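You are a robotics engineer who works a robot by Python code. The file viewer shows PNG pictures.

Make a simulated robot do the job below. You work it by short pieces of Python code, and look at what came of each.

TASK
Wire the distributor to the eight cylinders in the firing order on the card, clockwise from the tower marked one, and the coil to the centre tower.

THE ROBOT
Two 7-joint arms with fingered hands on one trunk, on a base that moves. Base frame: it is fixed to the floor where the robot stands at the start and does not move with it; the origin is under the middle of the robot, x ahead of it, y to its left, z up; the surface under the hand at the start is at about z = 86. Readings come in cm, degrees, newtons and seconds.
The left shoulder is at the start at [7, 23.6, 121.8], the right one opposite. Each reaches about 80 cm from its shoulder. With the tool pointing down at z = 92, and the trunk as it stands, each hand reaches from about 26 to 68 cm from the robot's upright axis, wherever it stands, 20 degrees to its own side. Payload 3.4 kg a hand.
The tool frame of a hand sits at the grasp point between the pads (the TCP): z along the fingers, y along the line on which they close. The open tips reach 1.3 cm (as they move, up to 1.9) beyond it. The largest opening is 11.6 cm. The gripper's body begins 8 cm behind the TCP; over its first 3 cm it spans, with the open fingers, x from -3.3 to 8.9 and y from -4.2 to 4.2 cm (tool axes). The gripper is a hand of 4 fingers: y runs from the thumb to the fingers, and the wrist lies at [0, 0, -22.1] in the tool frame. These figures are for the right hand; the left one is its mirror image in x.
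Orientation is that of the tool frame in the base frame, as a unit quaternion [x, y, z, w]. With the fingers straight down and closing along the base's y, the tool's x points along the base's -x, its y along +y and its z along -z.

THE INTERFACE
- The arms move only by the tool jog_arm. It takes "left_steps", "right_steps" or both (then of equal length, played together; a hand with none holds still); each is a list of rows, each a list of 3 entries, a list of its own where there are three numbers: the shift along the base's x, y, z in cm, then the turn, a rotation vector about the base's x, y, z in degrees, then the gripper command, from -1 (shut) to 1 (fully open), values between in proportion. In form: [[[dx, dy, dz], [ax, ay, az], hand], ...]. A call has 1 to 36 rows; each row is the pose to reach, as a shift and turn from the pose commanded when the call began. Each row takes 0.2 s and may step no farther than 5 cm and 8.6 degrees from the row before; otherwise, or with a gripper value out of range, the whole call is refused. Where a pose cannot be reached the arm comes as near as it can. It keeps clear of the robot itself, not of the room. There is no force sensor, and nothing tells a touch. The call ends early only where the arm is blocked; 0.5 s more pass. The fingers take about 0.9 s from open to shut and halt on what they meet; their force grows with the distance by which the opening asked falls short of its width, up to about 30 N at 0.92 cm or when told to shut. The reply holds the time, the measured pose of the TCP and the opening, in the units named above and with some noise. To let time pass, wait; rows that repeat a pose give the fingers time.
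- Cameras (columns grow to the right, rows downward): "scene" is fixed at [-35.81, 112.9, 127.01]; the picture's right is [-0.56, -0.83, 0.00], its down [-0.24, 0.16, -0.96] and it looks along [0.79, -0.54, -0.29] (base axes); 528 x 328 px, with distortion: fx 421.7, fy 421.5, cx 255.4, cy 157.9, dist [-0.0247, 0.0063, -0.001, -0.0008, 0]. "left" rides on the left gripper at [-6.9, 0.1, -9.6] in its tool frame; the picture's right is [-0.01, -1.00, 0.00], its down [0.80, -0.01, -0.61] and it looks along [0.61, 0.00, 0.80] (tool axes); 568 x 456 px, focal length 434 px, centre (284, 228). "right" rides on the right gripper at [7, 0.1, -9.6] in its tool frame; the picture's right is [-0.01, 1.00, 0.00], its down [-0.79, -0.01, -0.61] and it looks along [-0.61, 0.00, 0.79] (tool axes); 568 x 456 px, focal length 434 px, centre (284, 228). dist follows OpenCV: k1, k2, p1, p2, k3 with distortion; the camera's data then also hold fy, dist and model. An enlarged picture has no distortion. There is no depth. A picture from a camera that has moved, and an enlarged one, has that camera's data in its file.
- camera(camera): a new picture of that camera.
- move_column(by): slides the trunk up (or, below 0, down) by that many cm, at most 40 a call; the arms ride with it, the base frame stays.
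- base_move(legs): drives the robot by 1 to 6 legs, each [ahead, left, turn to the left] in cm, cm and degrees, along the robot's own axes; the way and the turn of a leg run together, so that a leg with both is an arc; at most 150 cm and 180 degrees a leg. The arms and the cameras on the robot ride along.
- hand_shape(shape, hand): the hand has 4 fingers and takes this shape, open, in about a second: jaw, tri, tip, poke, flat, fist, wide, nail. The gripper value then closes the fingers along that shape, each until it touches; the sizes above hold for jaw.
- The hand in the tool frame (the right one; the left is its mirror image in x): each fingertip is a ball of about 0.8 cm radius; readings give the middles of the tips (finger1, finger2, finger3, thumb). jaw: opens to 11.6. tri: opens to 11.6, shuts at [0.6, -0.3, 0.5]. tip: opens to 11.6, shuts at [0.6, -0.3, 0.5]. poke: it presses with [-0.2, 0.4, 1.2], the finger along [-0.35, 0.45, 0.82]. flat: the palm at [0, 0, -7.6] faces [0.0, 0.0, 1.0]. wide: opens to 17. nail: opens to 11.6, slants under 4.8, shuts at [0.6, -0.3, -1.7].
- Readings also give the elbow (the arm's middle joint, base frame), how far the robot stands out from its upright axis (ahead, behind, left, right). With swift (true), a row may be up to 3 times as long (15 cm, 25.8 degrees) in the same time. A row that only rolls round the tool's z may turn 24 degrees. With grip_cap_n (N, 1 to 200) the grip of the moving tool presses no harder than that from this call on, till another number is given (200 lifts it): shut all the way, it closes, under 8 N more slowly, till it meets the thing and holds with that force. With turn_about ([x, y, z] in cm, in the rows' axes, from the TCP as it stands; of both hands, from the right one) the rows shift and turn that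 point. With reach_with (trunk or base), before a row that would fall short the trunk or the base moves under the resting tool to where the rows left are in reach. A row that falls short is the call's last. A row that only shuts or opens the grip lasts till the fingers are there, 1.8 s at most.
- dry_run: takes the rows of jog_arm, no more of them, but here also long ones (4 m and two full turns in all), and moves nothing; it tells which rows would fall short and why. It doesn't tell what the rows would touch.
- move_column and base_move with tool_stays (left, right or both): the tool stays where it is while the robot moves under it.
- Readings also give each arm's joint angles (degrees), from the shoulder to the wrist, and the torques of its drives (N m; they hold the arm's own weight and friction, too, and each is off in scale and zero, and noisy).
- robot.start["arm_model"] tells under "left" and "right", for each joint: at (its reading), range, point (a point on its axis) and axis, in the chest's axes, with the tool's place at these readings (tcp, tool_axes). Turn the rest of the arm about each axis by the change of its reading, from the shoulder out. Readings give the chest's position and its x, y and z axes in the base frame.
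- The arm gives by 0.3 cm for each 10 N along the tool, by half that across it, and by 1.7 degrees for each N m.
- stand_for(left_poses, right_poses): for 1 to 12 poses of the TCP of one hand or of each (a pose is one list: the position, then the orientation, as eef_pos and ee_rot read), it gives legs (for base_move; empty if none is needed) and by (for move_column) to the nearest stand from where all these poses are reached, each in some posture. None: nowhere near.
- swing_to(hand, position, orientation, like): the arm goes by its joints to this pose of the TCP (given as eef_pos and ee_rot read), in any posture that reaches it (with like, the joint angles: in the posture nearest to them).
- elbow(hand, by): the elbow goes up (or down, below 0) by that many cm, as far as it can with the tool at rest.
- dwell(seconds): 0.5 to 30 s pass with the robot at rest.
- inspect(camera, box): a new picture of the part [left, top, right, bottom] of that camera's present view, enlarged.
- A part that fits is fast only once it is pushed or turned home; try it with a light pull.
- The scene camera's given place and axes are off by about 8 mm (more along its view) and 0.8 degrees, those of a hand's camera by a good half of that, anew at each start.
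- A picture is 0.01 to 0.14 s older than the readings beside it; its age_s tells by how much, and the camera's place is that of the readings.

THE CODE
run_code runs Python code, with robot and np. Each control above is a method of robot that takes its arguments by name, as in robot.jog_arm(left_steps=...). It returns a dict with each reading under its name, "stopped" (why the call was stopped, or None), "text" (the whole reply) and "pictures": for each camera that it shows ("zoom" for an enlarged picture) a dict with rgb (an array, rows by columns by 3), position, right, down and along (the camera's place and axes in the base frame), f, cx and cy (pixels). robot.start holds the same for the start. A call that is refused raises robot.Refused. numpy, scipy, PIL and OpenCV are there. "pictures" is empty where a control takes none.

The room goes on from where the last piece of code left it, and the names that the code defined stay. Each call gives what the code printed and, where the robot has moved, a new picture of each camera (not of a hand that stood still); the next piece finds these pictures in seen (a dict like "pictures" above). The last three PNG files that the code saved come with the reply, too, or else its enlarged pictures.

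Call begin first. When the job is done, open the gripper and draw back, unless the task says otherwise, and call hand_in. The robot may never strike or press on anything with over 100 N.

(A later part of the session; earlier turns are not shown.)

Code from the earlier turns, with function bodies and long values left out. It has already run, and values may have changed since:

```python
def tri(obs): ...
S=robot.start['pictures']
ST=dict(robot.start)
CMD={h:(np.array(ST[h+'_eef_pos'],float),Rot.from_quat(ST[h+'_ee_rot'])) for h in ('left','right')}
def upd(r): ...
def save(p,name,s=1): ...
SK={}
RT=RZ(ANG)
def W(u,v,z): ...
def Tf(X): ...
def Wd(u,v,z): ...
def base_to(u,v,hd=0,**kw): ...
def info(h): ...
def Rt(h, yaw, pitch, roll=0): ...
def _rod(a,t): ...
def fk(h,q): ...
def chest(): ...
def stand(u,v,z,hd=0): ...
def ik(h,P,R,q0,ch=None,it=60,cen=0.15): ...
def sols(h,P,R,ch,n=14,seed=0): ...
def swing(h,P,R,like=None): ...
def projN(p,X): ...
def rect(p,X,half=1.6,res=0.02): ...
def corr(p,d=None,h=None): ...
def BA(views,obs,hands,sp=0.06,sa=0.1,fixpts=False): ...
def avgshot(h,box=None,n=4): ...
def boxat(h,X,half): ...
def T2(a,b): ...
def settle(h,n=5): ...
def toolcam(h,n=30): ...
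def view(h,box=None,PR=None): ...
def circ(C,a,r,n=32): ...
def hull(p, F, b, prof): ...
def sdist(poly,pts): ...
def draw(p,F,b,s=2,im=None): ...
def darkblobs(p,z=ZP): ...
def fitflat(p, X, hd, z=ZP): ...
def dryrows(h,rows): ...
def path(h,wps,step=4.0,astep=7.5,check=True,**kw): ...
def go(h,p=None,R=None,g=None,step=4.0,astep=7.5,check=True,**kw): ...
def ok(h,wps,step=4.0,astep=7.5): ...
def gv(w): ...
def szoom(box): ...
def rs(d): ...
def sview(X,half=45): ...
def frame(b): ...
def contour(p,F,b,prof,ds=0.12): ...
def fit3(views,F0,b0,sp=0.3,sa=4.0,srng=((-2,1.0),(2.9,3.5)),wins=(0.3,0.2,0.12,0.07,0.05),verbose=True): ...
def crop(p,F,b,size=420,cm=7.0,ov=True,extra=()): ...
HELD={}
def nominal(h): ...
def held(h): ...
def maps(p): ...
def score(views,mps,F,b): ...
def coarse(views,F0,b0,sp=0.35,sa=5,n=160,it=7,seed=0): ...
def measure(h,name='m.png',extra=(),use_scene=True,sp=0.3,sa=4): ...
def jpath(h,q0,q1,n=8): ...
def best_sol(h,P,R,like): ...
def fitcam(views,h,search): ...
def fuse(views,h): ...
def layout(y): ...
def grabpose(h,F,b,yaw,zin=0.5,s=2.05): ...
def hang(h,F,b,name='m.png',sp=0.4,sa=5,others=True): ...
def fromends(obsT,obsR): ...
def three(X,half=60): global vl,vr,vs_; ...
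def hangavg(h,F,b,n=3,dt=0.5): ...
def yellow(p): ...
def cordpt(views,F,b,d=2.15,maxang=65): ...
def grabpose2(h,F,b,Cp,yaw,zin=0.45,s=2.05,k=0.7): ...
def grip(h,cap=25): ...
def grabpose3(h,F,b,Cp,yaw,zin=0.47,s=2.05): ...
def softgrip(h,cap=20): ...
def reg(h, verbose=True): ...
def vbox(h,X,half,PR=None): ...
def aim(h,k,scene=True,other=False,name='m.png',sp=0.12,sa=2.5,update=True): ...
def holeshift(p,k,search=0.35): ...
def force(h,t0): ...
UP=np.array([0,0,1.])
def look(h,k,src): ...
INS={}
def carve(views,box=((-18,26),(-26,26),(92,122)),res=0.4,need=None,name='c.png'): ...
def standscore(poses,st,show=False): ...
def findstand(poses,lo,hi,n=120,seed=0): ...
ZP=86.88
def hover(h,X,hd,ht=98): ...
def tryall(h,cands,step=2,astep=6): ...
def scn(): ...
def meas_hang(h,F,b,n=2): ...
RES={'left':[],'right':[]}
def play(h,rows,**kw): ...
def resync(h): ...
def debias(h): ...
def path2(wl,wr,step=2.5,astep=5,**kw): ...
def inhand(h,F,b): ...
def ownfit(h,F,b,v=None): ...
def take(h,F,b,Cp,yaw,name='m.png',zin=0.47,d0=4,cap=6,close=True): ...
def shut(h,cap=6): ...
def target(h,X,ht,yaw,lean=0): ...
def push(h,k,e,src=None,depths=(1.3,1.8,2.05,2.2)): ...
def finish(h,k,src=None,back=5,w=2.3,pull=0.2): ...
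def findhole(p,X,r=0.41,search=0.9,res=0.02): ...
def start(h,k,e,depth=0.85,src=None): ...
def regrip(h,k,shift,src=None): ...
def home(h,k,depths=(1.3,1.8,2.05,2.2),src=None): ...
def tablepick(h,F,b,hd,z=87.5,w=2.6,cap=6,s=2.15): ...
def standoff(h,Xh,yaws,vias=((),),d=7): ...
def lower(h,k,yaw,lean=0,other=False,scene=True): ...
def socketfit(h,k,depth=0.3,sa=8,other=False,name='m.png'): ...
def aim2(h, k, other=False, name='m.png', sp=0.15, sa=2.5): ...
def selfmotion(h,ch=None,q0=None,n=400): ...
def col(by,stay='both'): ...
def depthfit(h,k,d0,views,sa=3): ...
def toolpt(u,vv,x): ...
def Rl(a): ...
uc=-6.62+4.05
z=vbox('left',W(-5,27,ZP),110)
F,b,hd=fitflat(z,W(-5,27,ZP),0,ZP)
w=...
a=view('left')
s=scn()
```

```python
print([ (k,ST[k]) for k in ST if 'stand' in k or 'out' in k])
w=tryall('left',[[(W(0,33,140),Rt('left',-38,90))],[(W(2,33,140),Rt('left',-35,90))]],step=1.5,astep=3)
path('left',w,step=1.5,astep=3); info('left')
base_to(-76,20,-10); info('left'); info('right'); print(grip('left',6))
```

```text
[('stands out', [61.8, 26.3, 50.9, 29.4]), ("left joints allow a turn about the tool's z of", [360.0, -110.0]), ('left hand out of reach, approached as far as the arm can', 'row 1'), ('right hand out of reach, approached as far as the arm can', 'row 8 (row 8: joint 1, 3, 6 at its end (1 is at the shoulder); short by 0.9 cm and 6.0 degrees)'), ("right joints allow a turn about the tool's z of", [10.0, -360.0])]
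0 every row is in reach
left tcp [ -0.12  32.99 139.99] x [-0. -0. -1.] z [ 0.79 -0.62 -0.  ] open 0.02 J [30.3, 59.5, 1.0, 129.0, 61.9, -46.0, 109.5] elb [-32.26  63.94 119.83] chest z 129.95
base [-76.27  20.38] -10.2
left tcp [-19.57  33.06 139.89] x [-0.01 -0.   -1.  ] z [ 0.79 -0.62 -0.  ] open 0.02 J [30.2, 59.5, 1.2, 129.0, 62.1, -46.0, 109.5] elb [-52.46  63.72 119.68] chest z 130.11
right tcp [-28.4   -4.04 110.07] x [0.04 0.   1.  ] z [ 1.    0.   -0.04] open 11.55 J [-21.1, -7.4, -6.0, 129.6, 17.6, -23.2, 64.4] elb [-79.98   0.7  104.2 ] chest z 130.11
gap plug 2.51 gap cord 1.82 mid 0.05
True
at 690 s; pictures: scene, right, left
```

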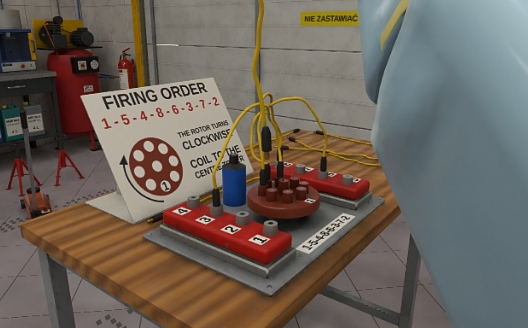

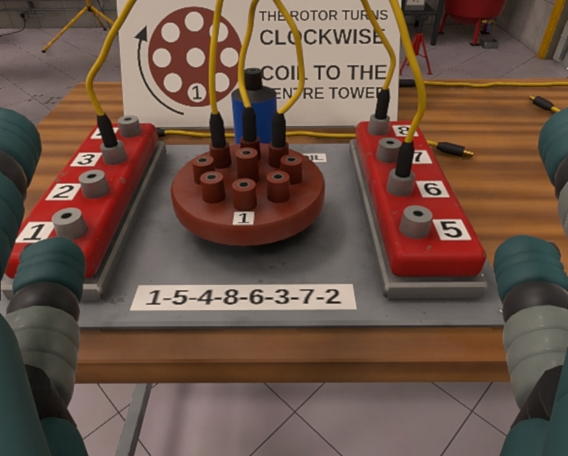

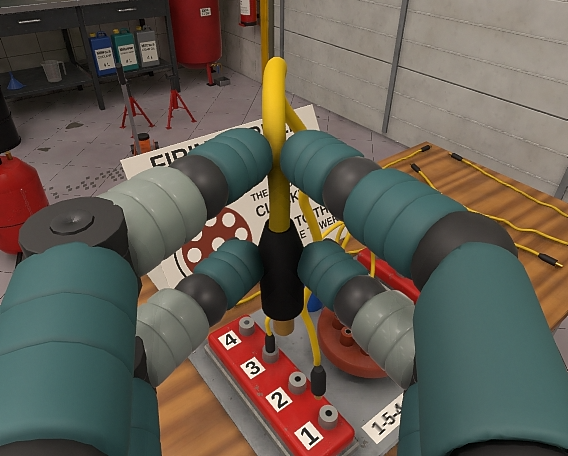

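```python
upd(robot.dwell(seconds=3)); vl=view('left'); s=scn()
Xh,res=tri([(vl,318,380),(s,266,138)]); print(Tf(Xh),res)
F,b,yaw=standoff('right',Xh,[15,20,25,10],vias=([(W(-26,8,112),Rt('right',10,90))],))
```

```text
[-10.67  21.58 111.26] [0.061566620559233357, 0.0615666205592377]
15 every row is in reach
debias right 4 [ 0.01 -0.02  0.07] [-0.14 -0.19  0.  ]
right tcp [-18.02  19.61 113.61] x [-0.  0.  1.] z [0.97 0.26 0.  ] open 3.97 J [12.8, -7.0, -38.8, 99.0, -31.9, -27.3, 121.5] elb [-64.92  -0.74 104.44] chest z 130.04
fit n [26, 69] med cm 0.01
hang score 1.8 [-10.83  20.15 108.31] [-0.04 -0.15  0.99]
at 703 s; pictures: scene, right, left, h.png
```

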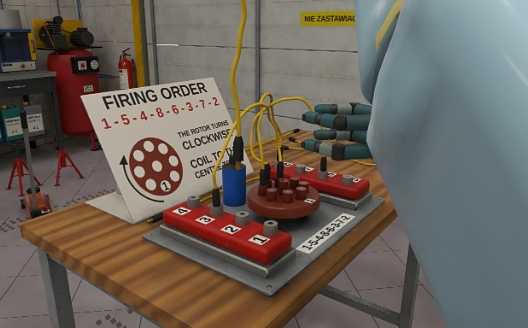

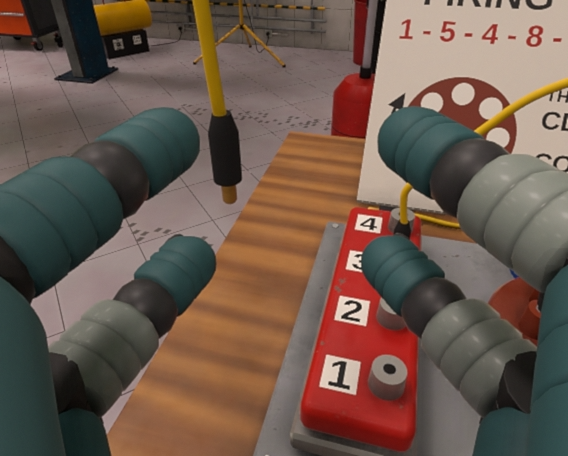

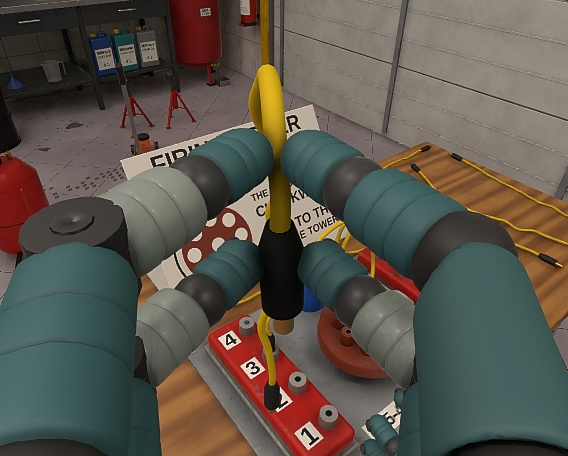

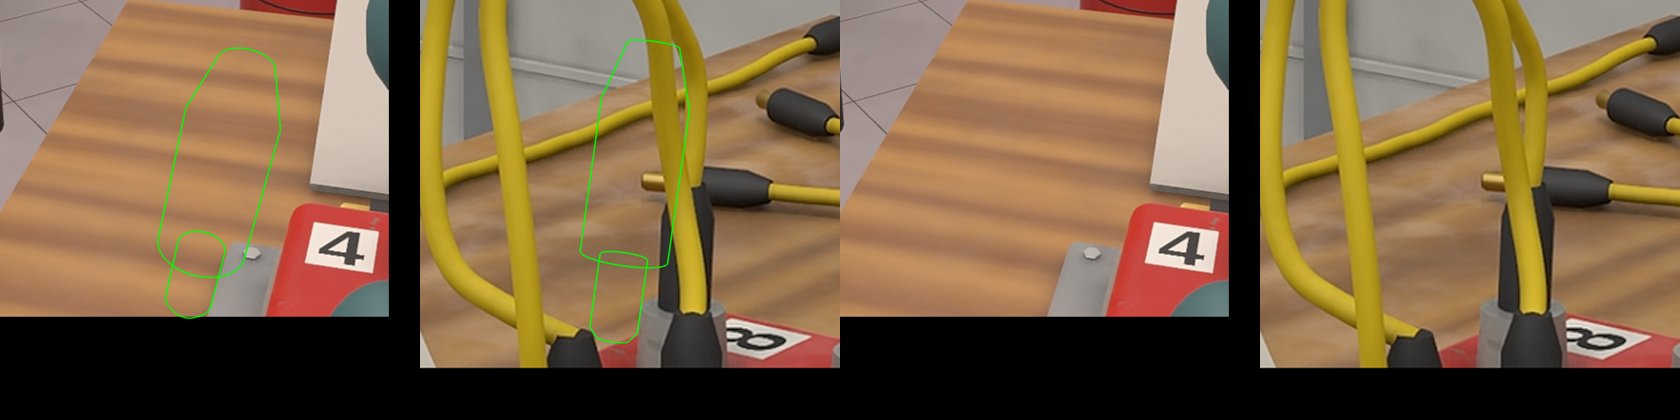

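```python
ims=[]
for i in range(4):
    upd(robot.dwell(seconds=2.3)); ims.append(view('right')['rgb'][40:260,140:400])
vr=view('right'); s=scn(); vl=view('left')
Xh,res=tri([(vr,226,150),(s,238,149),(vl,272,395)]); print(Tf(Xh),res)
save(np.hstack(ims),'m.png')
```

```text
[ -8.51  25.38 110.04] [0.16217923222196098, 0.10949725971213715, 0.2126312556560147]
at 713 s; pictures: scene, m.png
```

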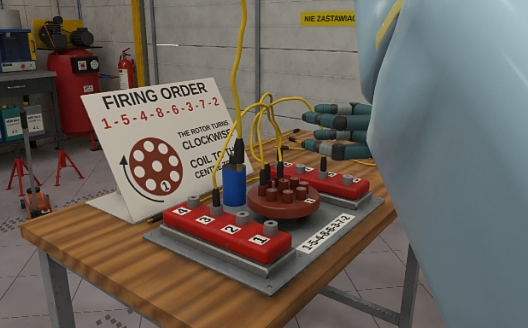

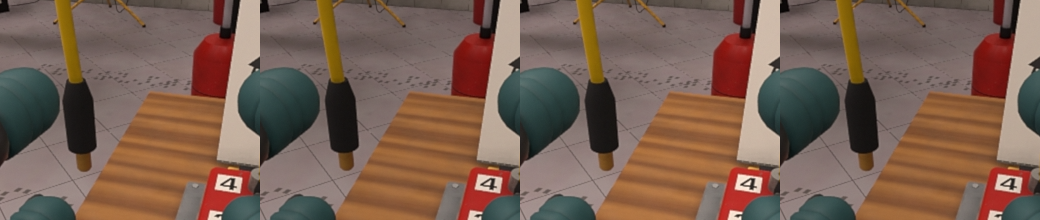

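```python
Xh,res=tri([(vr,220,157),(s,238,152)]); print(Tf(Xh),res)
F,b,yaw=standoff('right',Xh,[15,20,25,10]); F,b,Cp,off=meas_hang('right',F,b)
```

```text
[ -8.52  25.58 109.7 ] [0.030296914390207628, 0.030296914390181198]
15 every row is in reach
debias right 8 [-0.05 -0.02 -0.01] [ 0.09  0.09 -0.01]
right tcp [-15.96  23.55 111.87] x [ 0.   -0.01  1.  ] z [ 0.97  0.26 -0.  ] open 3.97 J [22.6, -7.1, -47.5, 86.6, -46.3, -30.0, 145.3] elb [-60.82  -1.   106.13] chest z 130.05
fit n [135, 139] med cm 0.007
hang score 8.1 [ -8.69  25.51 108.13] [-0.01 -0.    1.  ]
fit n [135, 135] med cm 0.01
hang score 8.2 [ -8.7   25.51 108.12] [-0.01 -0.01  1.  ]
fit n [135, 138] med cm 0.008
hang score 8.1 [ -8.71  25.51 108.11] [-0.01 -0.01  1.  ]
cord off [-0.16  0.12 -0.01] 0.31
at 720 s; pictures: scene, right, h.png
```

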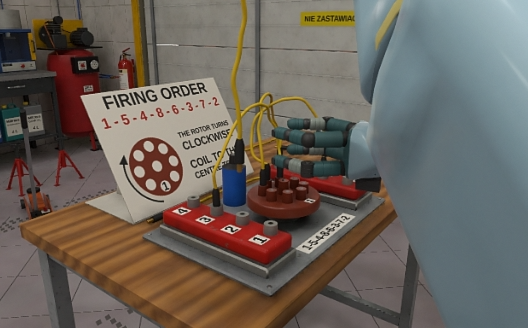

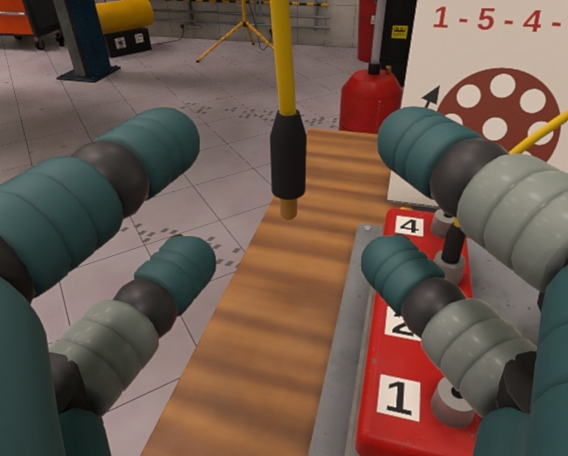

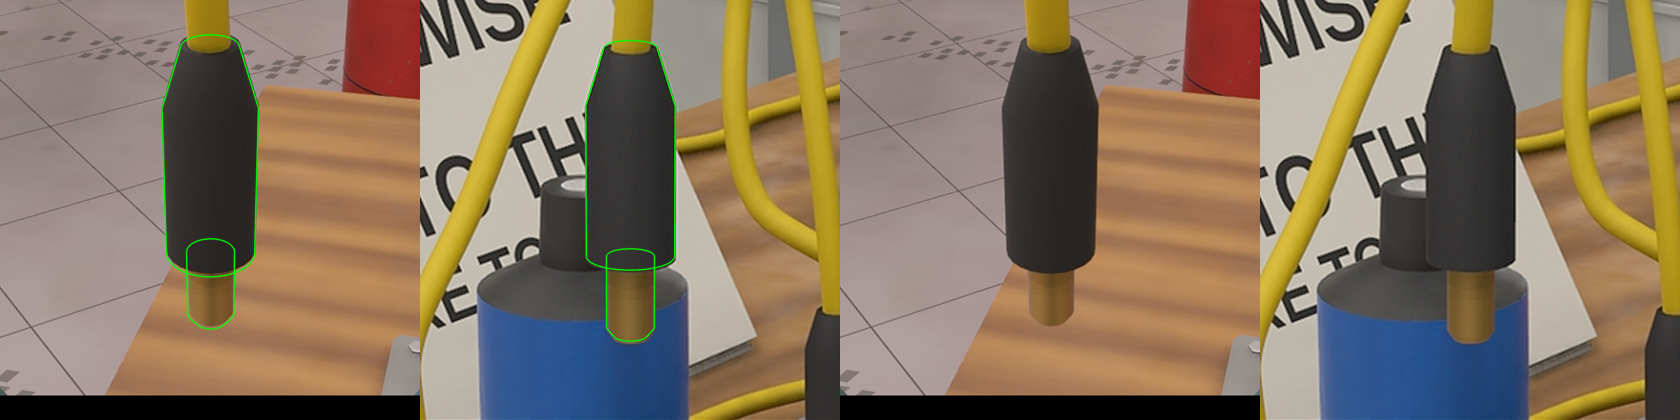

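```python
take('right',F,b,Cp,yaw,zin=0.43,close=False); info('right')
```

```text
planned [-1.9  -0.    0.43] own [-1.89  0.06  0.28]
own+scene [-2.02  0.07  0.35]
right tcp [ -9.34  25.46 112.01] x [-0.05  0.02  1.  ] z [0.97 0.26 0.04] open 2.65 J [38.2, -12.9, -50.3, 61.8, -62.1, -25.5, 169.7] elb [-54.86   0.69 110.57] chest z 130.04
at 723 s; pictures: scene, right, m.png
```

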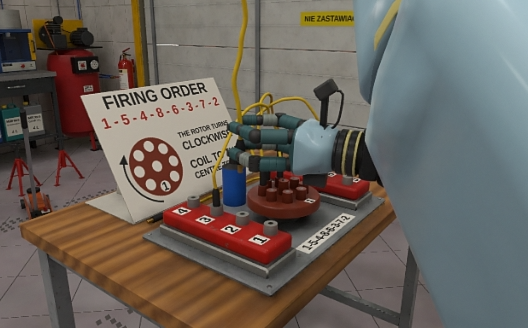

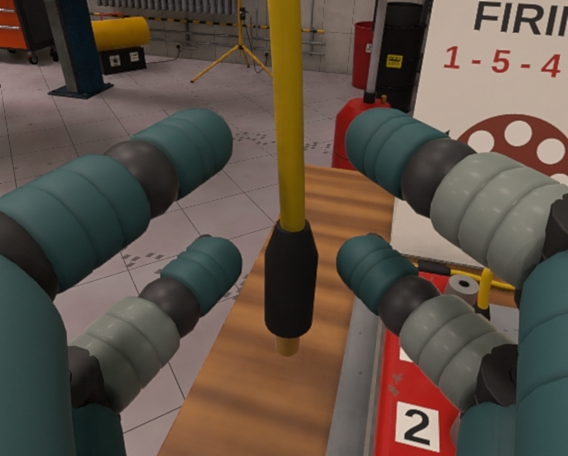

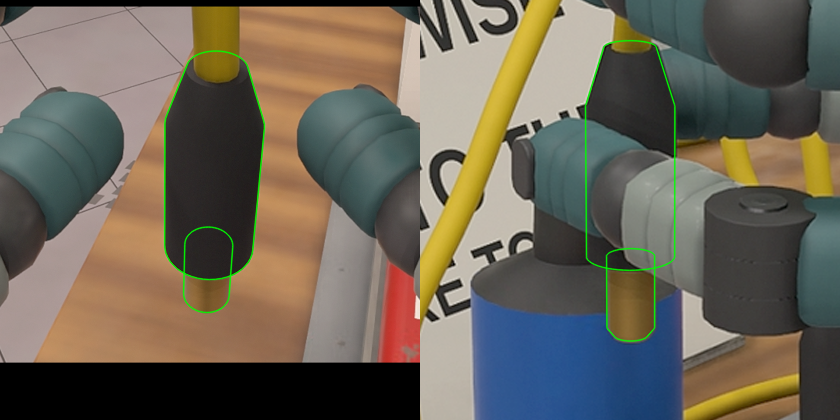

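```python
P,R=CMD['right']; Fh,bh=held('right'); go('right',P-R.apply([0,0,0.1]),R,check=False); P,R=CMD['right']; HELD['right']=(R.inv().apply(Fh-P),R.inv().apply(bh))
a,im=shut('right'); save(np.hstack(im),'m.png'); info('right')
```

```text
gap plug 2.63 gap cord 1.9 mid 0.12
after [-2.05  0.15  0.29] [1.   0.02 0.09]
right tcp [ -9.34  25.47 112.01] x [-0.05  0.02  1.  ] z [0.97 0.26 0.04] open 0.0 J [38.2, -12.9, -50.3, 61.8, -62.1, -25.5, 169.7] elb [-54.86   0.69 110.57] chest z 130.04
at 726 s; pictures: scene, right, m.png
```

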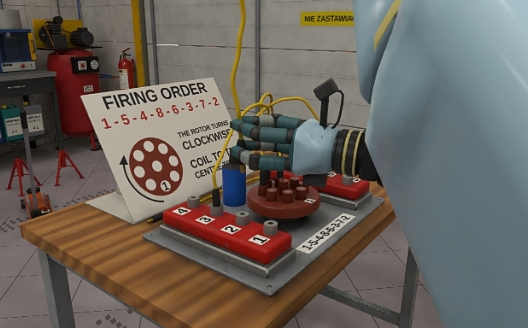

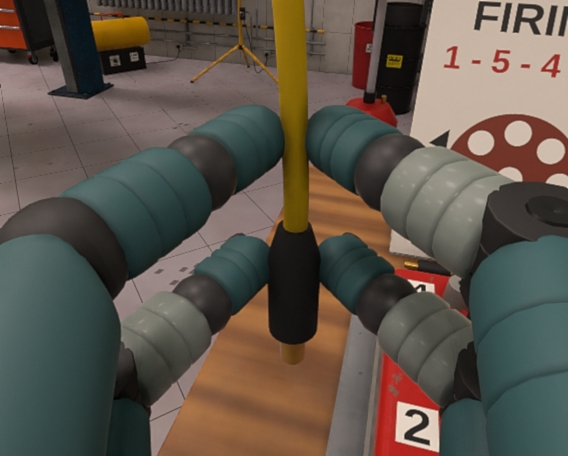

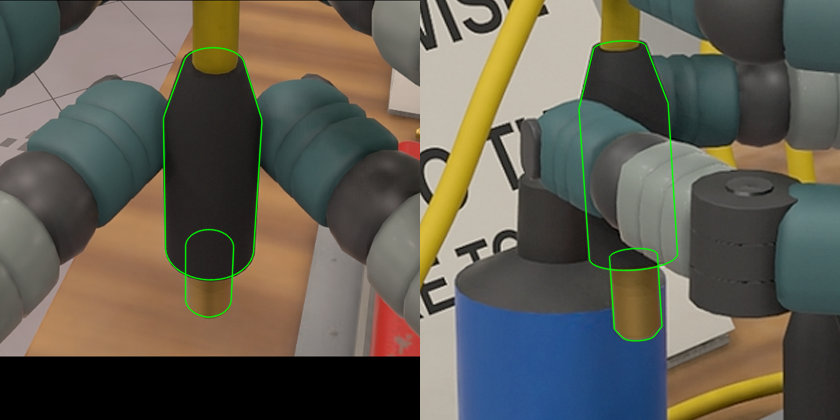

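```python
wl=[(W(-19,36,132),Rt('left',-30,90)),(W(-19,37,129),Rt('left',-25,90))]
wr=[(W(-16,23,111),Rt('right',17,90)),(W(-26,20,110),Rt('right',20,90))]
path2(wl,wr,step=1.5,astep=3); info('left'); info('right'); print(grip('left',6),grip('right',6))
```

```text
left tcp [-19.01  37.04 129.06] x [-0.  0. -1.] z [ 0.91 -0.42 -0.01] open 0.02 J [0.4, 46.2, 11.9, 137.6, 34.4, -42.1, 112.3] elb [-59.03  61.33 111.49] chest z 130.11
right tcp [-26.17  20.02 109.91] x [ 0. -0.  1.] z [ 0.94  0.34 -0.  ] open 0.08 J [9.9, 12.0, -52.8, 111.7, -43.8, -31.8, 145.5] elb [-68.24  -9.   103.58] chest z 130.11
gap plug 2.51 gap cord 1.6 mid 0.05
gap plug 2.63 gap cord 2.04 mid 0.12
True True
at 729 s; pictures: scene, right, left
```

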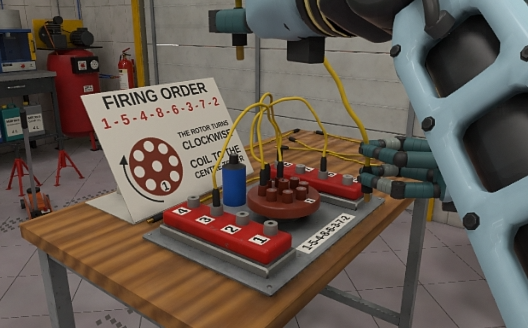

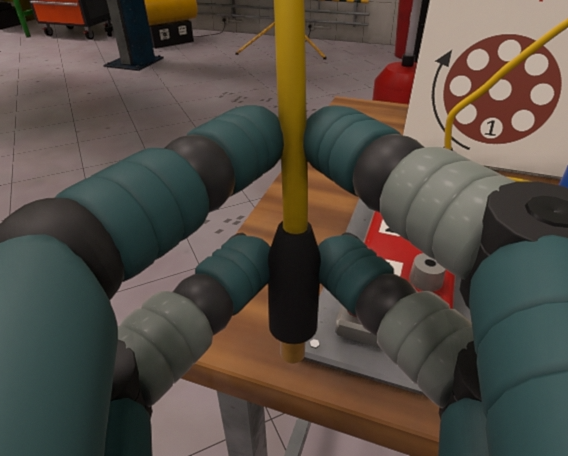

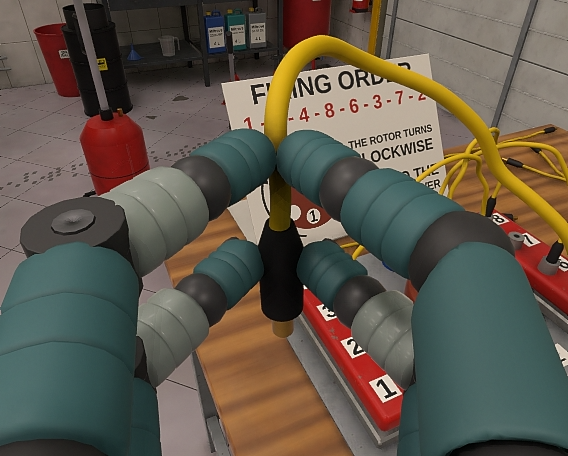

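```python
base_to(-57,3,-10); info('left'); info('right'); print(grip('left',6),grip('right',6))
for yaw in (0,10,20):
    P,R=target('right',SK['W'],1.3,yaw,0); print(yaw,Tf(P),RT.inv().apply(R.apply([0,0,1])),ok('right',[(P+[0,0,4],R),(P-[0,0,3.5],R)]))
```

```text
base [-57.45   3.1 ] -10.2
left tcp [  0.14  19.76 129.21] x [-0.  0. -1.] z [ 0.91 -0.42 -0.01] open 0.02 J [0.4, 46.2, 12.0, 137.7, 34.4, -42.1, 112.3] elb [-39.96  44.41 111.67] chest z 130.05
right tcp [ -6.87   2.62 109.97] x [ 0. -0.  1.] z [ 0.94  0.34 -0.  ] open 0.08 J [9.9, 12.0, -52.8, 111.7, -43.7, -31.8, 145.5] elb [-49.07 -26.36 103.59] chest z 130.05
gap plug 2.51 gap cord 1.6 mid 0.05
gap plug 2.63 gap cord 2.04 mid 0.12
True True
0 [  0.12   4.57 101.67] [1.   0.   0.09] (False, "right hand would fall short: row 3, 4, 5 (row 3: the arm would meet the robot's body; short by 2.5 cm and 6.0 degrees; another posture of the arm reaches the last pose; with reach_with the robot looks for a place from which the rows are in reach)")
10 [  0.09   4.49 101.67] [0.98 0.17 0.09] (False, "right hand would fall short: row 3, 4, 5 (row 3: the arm would meet the robot's body; short by 1.2 cm and 2.0 degrees; the last pose is in reach with the trunk moved by -5.0 cm; with reach_with the robot looks for a place from which the rows are in reach)")
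20 [  0.08   4.4  101.67] [0.94 0.34 0.09] (False, "right hand would fall short: row 3, 4, 5 (row 3: the arm would meet the robot's body; short by 0.8 cm and 1.0 degrees; another posture of the arm reaches the last pose; with reach_with the robot looks for a place from which the rows are in reach)")
at 740 s; pictures: scene, right, left
```

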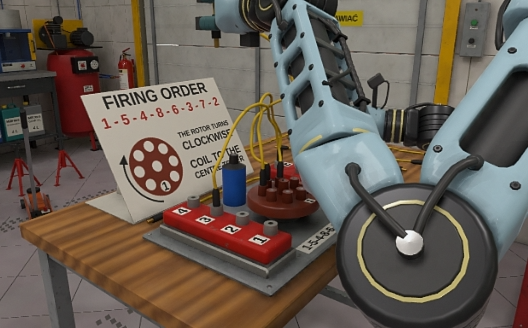

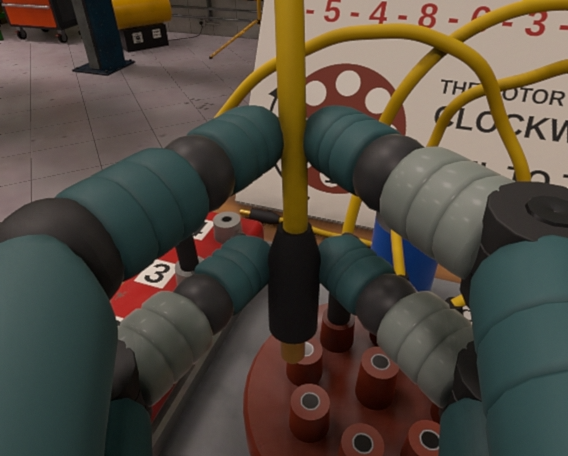

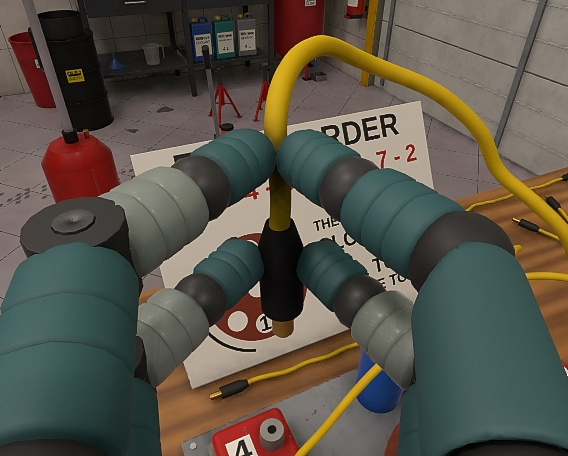

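```python
path('left',[(W(2,20,122),Rt('left',-25,90))],step=1.5)
col(-8); info('left'); info('right')
for yaw in (5,10,20):
    P,R=target('right',SK['W'],1.3,yaw,2); print(yaw,ok('right',[(P+[0,0,4],R),(P-[0,0,3.6],R)]))
```

```text
chest 122.16 []
left tcp [  1.97  20.04 121.97] x [-0. -0. -1.] z [ 0.91 -0.42  0.  ] open 0.02 J [5.2, 47.6, 9.0, 133.5, 35.5, -41.2, 112.4] elb [-38.12  44.56 104.72] chest z 122.16
right tcp [ -6.75   2.55 110.01] x [ 0. -0.  1.] z [ 0.94  0.34 -0.  ] open 0.08 J [19.5, 12.2, -54.1, 120.8, -28.5, -45.2, 135.4] elb [-44.81 -26.85  97.43] chest z 122.16
5 (False, "right hand would fall short: row 5 (row 5: the arm would meet the robot's body; short by 0.7 cm and 0.0 degrees; another posture of the arm reaches the last pose; with reach_with the robot looks for a place from which the rows are in reach)")
10 (True, 'every row is in reach')
20 (True, 'every row is in reach')
at 743 s; pictures: scene, left
```

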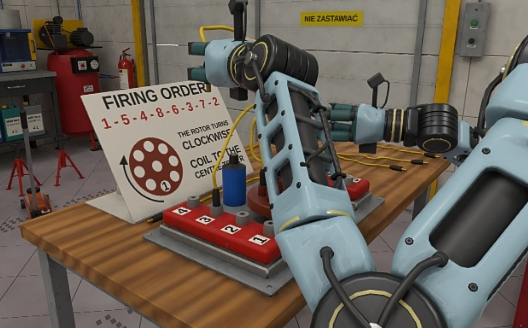

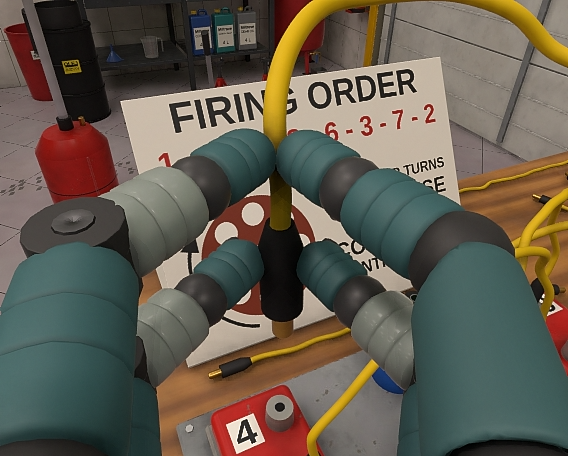

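```python
def segd(a,b,c,d):
    t=np.linspace(0,1,40)[:,None]; A=a+(b-a)*t; B=c+(d-c)*t; return np.linalg.norm(A[:,None]-B[None],axis=2).min()
def los(h,P,R,X,ch=None,q0=None):
    q,e,m,pts=ik(h,P,R,q0 if q0 is not None else ST[h+'_joint angles'],ch,it=40,cen=0); C=np.array(S['scene']['position'])
    return round(min(segd(C,X,pts[1],pts[3]),segd(C,X,pts[3],pts[5]),segd(C,X,pts[5],P)),1),q.round(0),round(e,1),Tf(pts[3])
X=SK['W']+UP
print(los('left',*CMD['left'],X))
for p,y in [((-1,16,124),-10),((-1,16,124),0),((-2,14,124),-15),((0,13,124),-20),((0,15,124),-25),((0,18,124),0),((0,18,124),10)]:
    print(p,y,los('left',W(*p),Rt('left',y,90),X),ok('left',[(W(*p),Rt('left',y,90))])[0])
```

```text
(np.float64(4.7), array([  5.,  48.,   9., 133.,  36., -41., 112.]), np.float64(0.0), array([-38.14,  44.38, 104.66]))
(-1, 16, 124) -10 (np.float64(9.2), array([ 20.,  34., -10., 143.,   1., -69., 125.]), np.float64(0.0), array([-33.35,  37.48, 101.47])) True
(-1, 16, 124) 0 (np.float64(10.2), array([ 25.,  27., -19., 141., -16., -79., 127.]), np.float64(0.0), array([-31.49,  34.1 , 100.92])) True
(-2, 14, 124) -15 (np.float64(9.3), array([ 20.,  35., -11., 144.,   5., -67., 124.]), np.float64(0.0), array([-33.45,  37.85, 101.64])) True
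(0, 13, 124) -20 (np.float64(7.7), array([ 22.,  37., -10., 139.,  12., -60., 122.]), np.float64(0.0), array([-32.82,  38.59, 102.54])) True
(0, 15, 124) -25 (np.float64(6.4), array([ 16.,  43.,  -2., 138.,  26., -52., 119.]), np.float64(0.0), array([-34.84,  41.8 , 103.82])) True
(0, 18, 124) 0 (np.float64(9.5), array([ 23.,  30., -15., 140., -11., -76., 126.]), np.float64(0.0), array([-32.18,  35.42, 101.08])) True
(0, 18, 124) 10 (np.float64(10.3), array([ 28.,  24., -23., 137., -27., -85., 127.]), np.float64(0.0), array([-30.4 ,  32.17, 100.95])) True
at 743 s; pictures: scene
```

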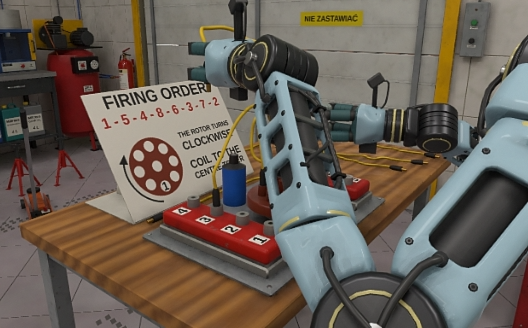

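```python
P,R=target('right',SK['W'],3.5,12,2)
path2([(W(0,19,123),Rt('left',-12,90)),(W(0,18,122),Rt('left',-3,90))],[(P+Wd(-4,0,2),R),(P,R)],step=1.2,astep=3)
print(grip('left',6),grip('right',6)); e,F,b=aim('right','W',sp=0.2,sa=4)
```

```text
gap plug 2.5 gap cord 1.6 mid 0.05
gap plug 2.63 gap cord 2.04 mid 0.12
True True
right reg ['C', 'W'] [-0.01  0.09  0.04] [ 0.02  0.01 -0.  ] res 0.3
right W score 8.4 tip-hole [-0.04  0.06  3.62] tilt [0.83 0.58] inhand [-1.93  0.07  0.2 ]
at 746 s; pictures: scene, right, left, m.png
```

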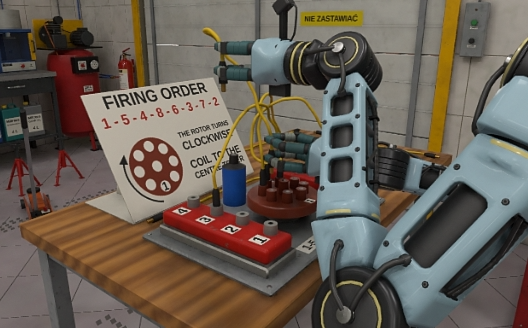

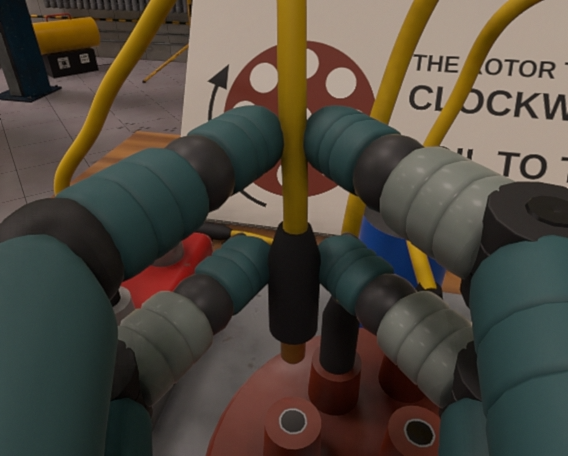

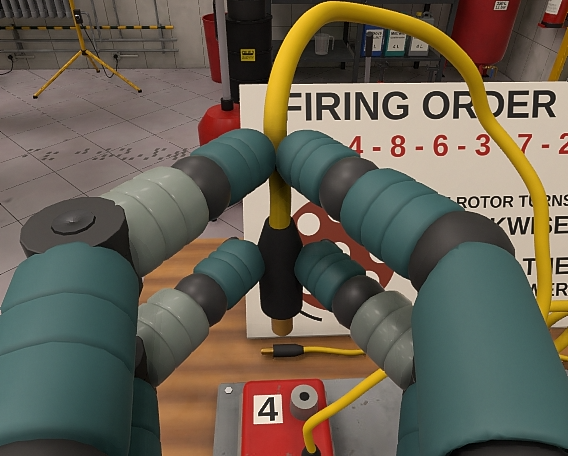

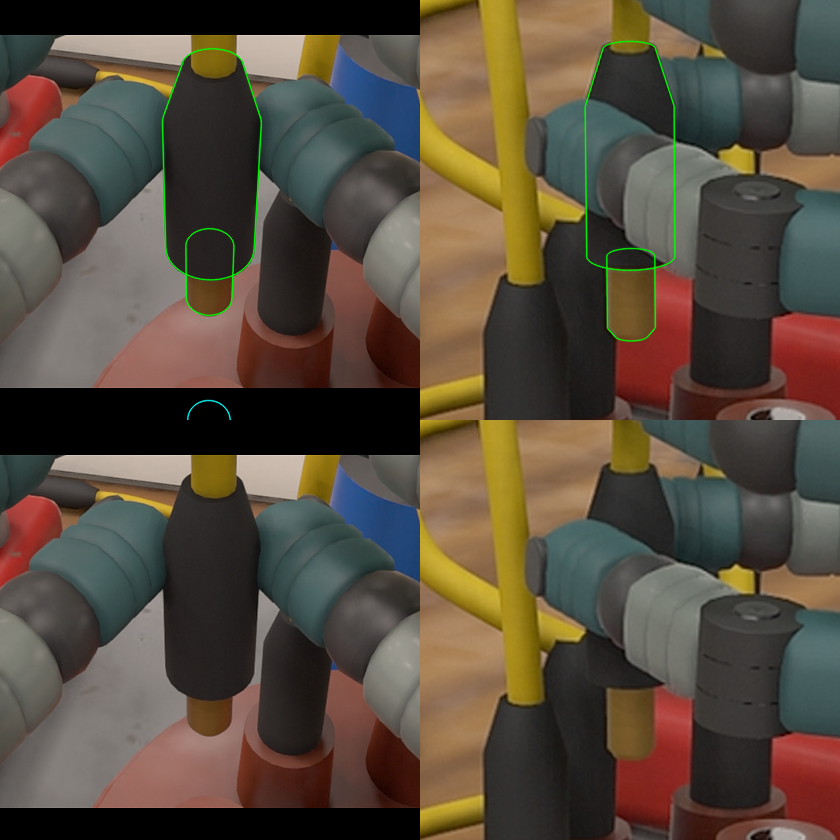

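```python
go('left',W(0,18,119.5),step=1); e,F,b=lower('right','W',12,1.5); info('right')
```

```text
right reg: none
right W score 7.9 tip-hole [ 0.03 -0.08  1.25] tilt [1.2  0.28] inhand [-1.97  0.16  0.19]
right reg: none
right W score 6.7 tip-hole [-0.01 -0.    0.39] tilt [1.4  0.37] inhand [-1.94  0.15  0.18]
right tcp [  0.34   4.54 100.8 ] x [-0.04  0.    1.  ] z [0.98 0.21 0.04] open 0.08 J [14.4, -4.6, -47.8, 89.1, -64.5, -28.5, 158.0] elb [-45.23 -18.92  96.21] chest z 122.11
at 749 s; pictures: scene, right, left, m.png
```

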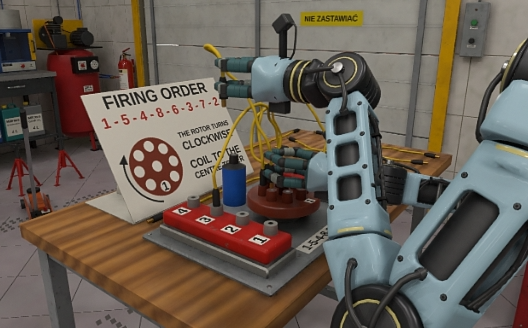

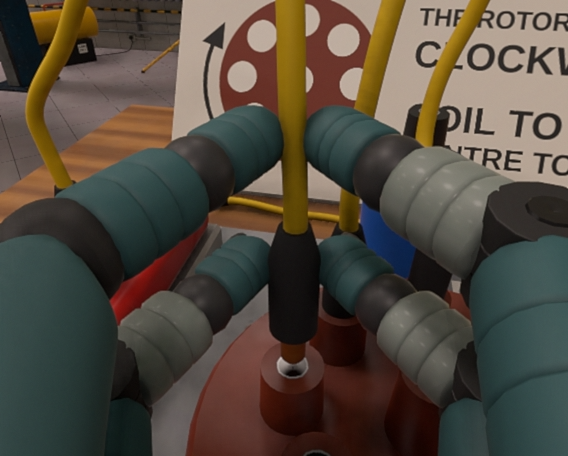

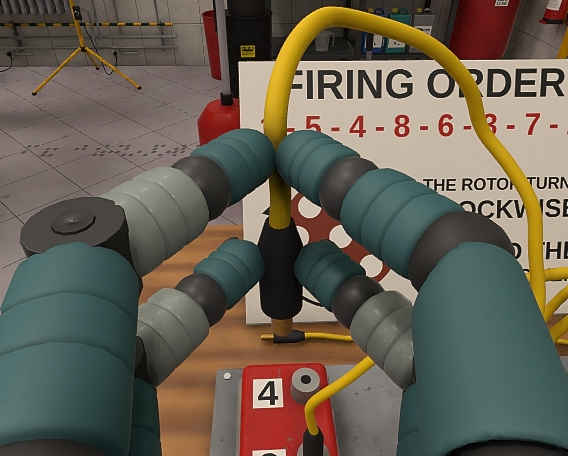

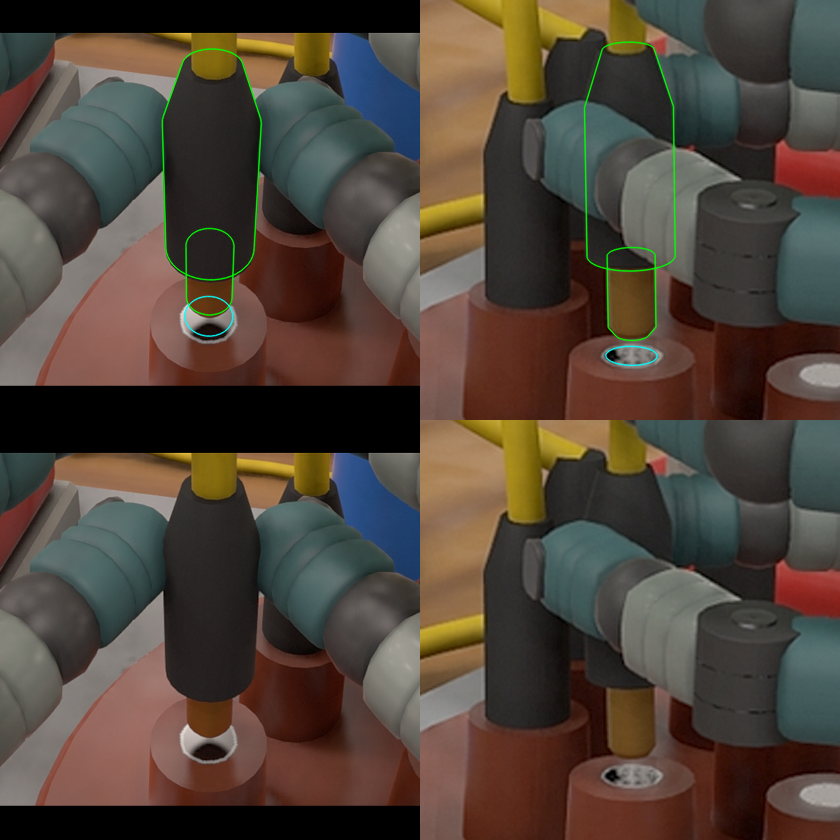

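```python
P,R=CMD['right']; print(ok('right',[(P-[0,0,2.7],R)],step=0.5))
ims=start('right','W',e,0.85); F,b,im=depthfit('right','W',0.8,('right','scene')); save(np.hstack(ims+[im]),'m.png'); print(grip('right',6))
```

```text
(True, 'every row is in reach')
0.45 [-0.    0.1   0.03] [3.2 0.5 3.3]
0.85 [0.09 0.07 0.14] [4.8 1.  4. ]
depth 0.69 xy [0.03 0.  ] tilt [-3.21 -0.42] inhand [-1.78  0.15  0.01]
gap plug 2.56 gap cord 2.04 mid 0.15
True
at 752 s; pictures: scene, right, left, m.png
```

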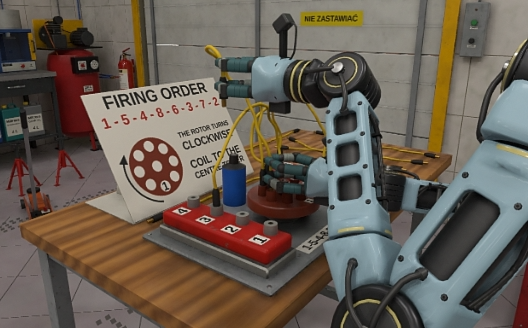

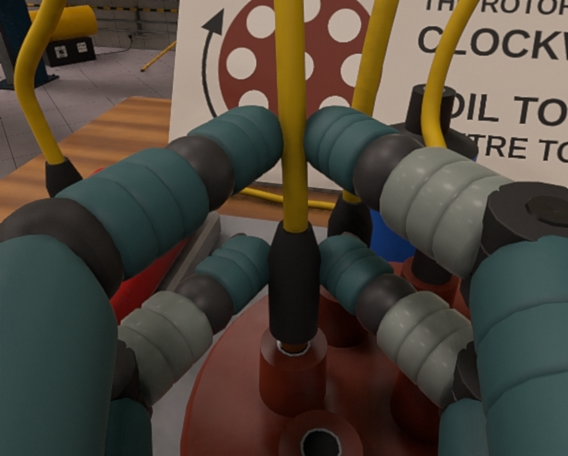

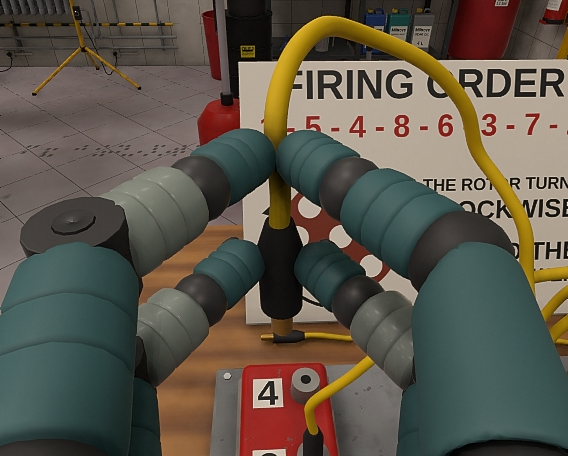

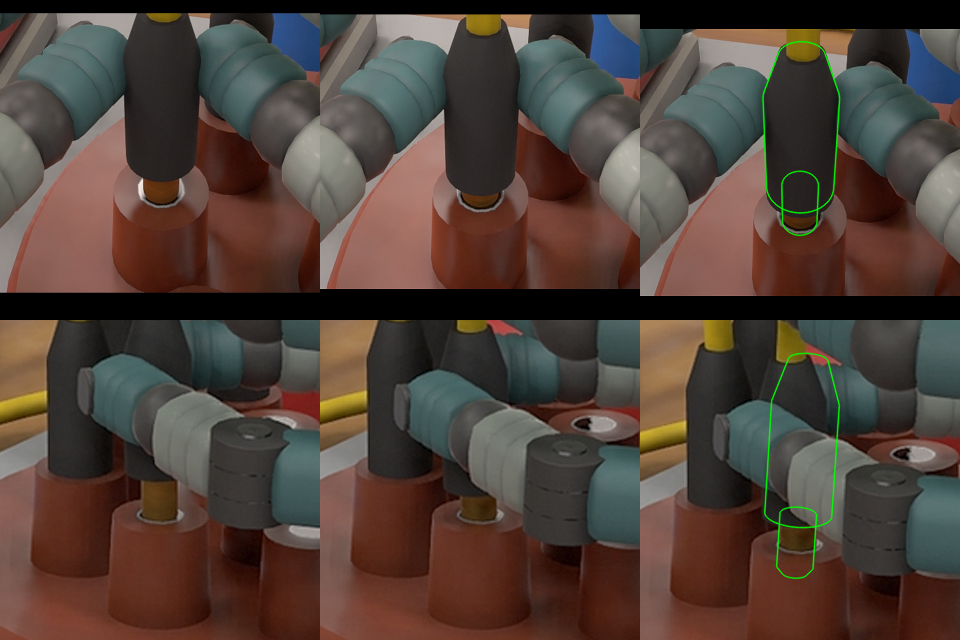

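```python
P0,R0=INS['right']; go('right',P0-[0,0,1.0],R0,check=False); print(force('right',INS['rightt0']).round(1))
ims=regrip('right','W',-0.3); go('right',CMD['right'][0]-[0,0,0.12],check=False); print(force('right',INS['rightt0']).round(1)); save(np.hstack(ims),'m.png')
```

```text
[ 1.6 -0.1  5.8]
gap plug 2.62 gap cord 1.13 mid 0.09
[3.4 0.6 4.4]
at 757 s; pictures: scene, left, m.png
```

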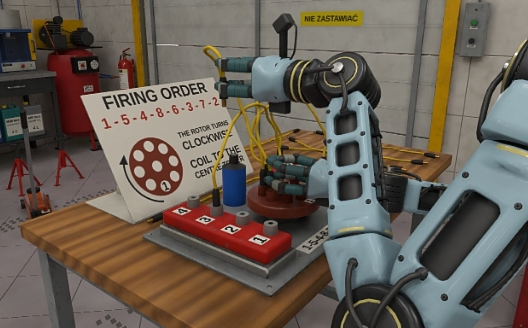

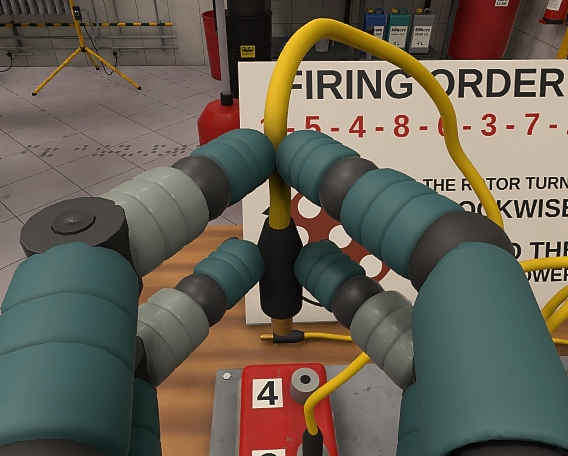

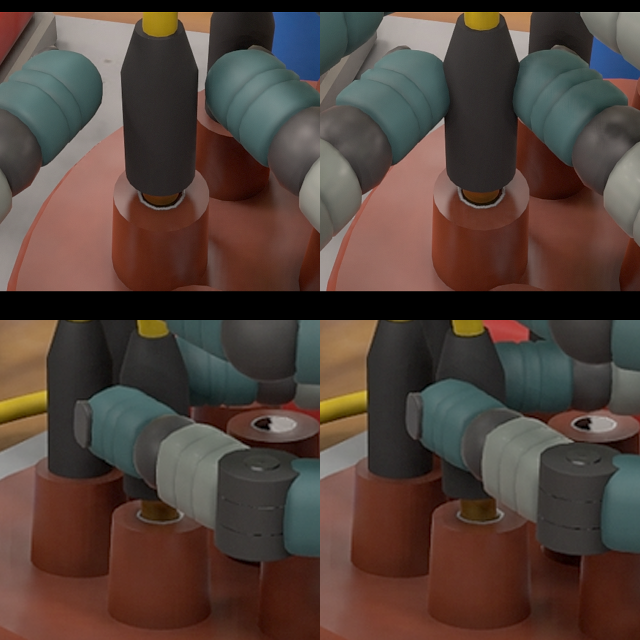

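```python
P0,R0=INS['right']; INS['right']=(P0+Wd(-0.12,-0.02,0),R0); go('right',CMD['right'][0]+Wd(-0.12,-0.02,0),check=False)
home('right','W',depths=(1.4,1.85,2.15,2.3))
```

```text
1.4 [0.08 0.18 0.43] [ 5.2  0.  10.9]
1.85 [-0.05  0.09  0.66] [ 8.5  0.6 17. ]
2.15 [-0.02  0.02  0.56] [10.   1.4 14.7]
2.3 [-0.16  0.1   0.62] [ 6.7 -0.  17.3]
at 761 s; pictures: scene, right, left, m.png
```

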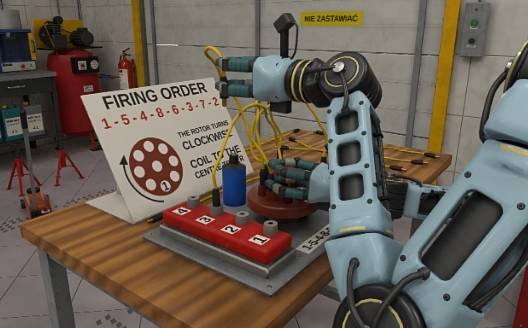

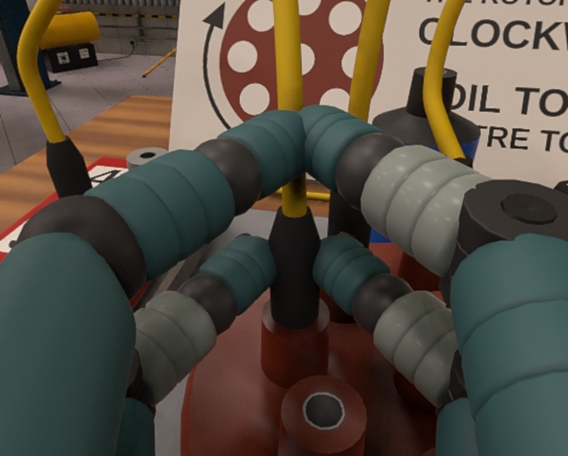

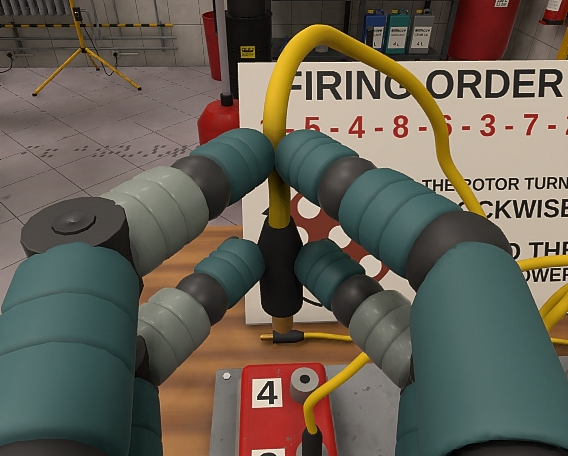

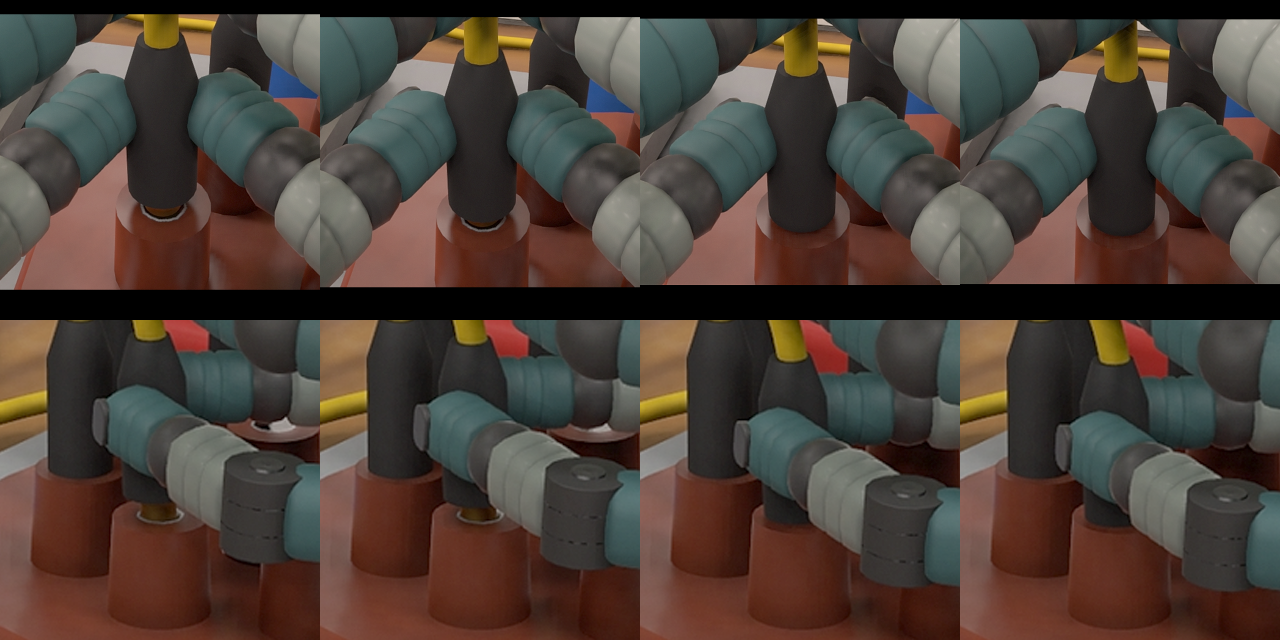

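```python
finish('right','W',back=5,w=2.3); info('right'); info('left')
```

```text
relaxed [5.  0.8 6.1]
pull [-0.07 -0.04 -0.11] [ 2.5  0.5 -0.7]
right tcp [-4.83  3.41 99.22] x [-0.04 -0.    1.  ] z [0.98 0.21 0.04] open 2.32 J [4.3, 0.1, -48.9, 99.1, -69.4, -28.8, 159.0] elb [-50.08 -20.32  94.93] chest z 121.99
left tcp [  0.02  18.   119.45] x [ 0.  0. -1.] z [ 1.   -0.05  0.  ] open 0.02 J [10.9, 29.7, -11.7, 141.3, -13.8, -65.1, 127.5] elb [-36.76  36.4   99.05] chest z 121.99
at 765 s; pictures: scene, right, left, f.png
```

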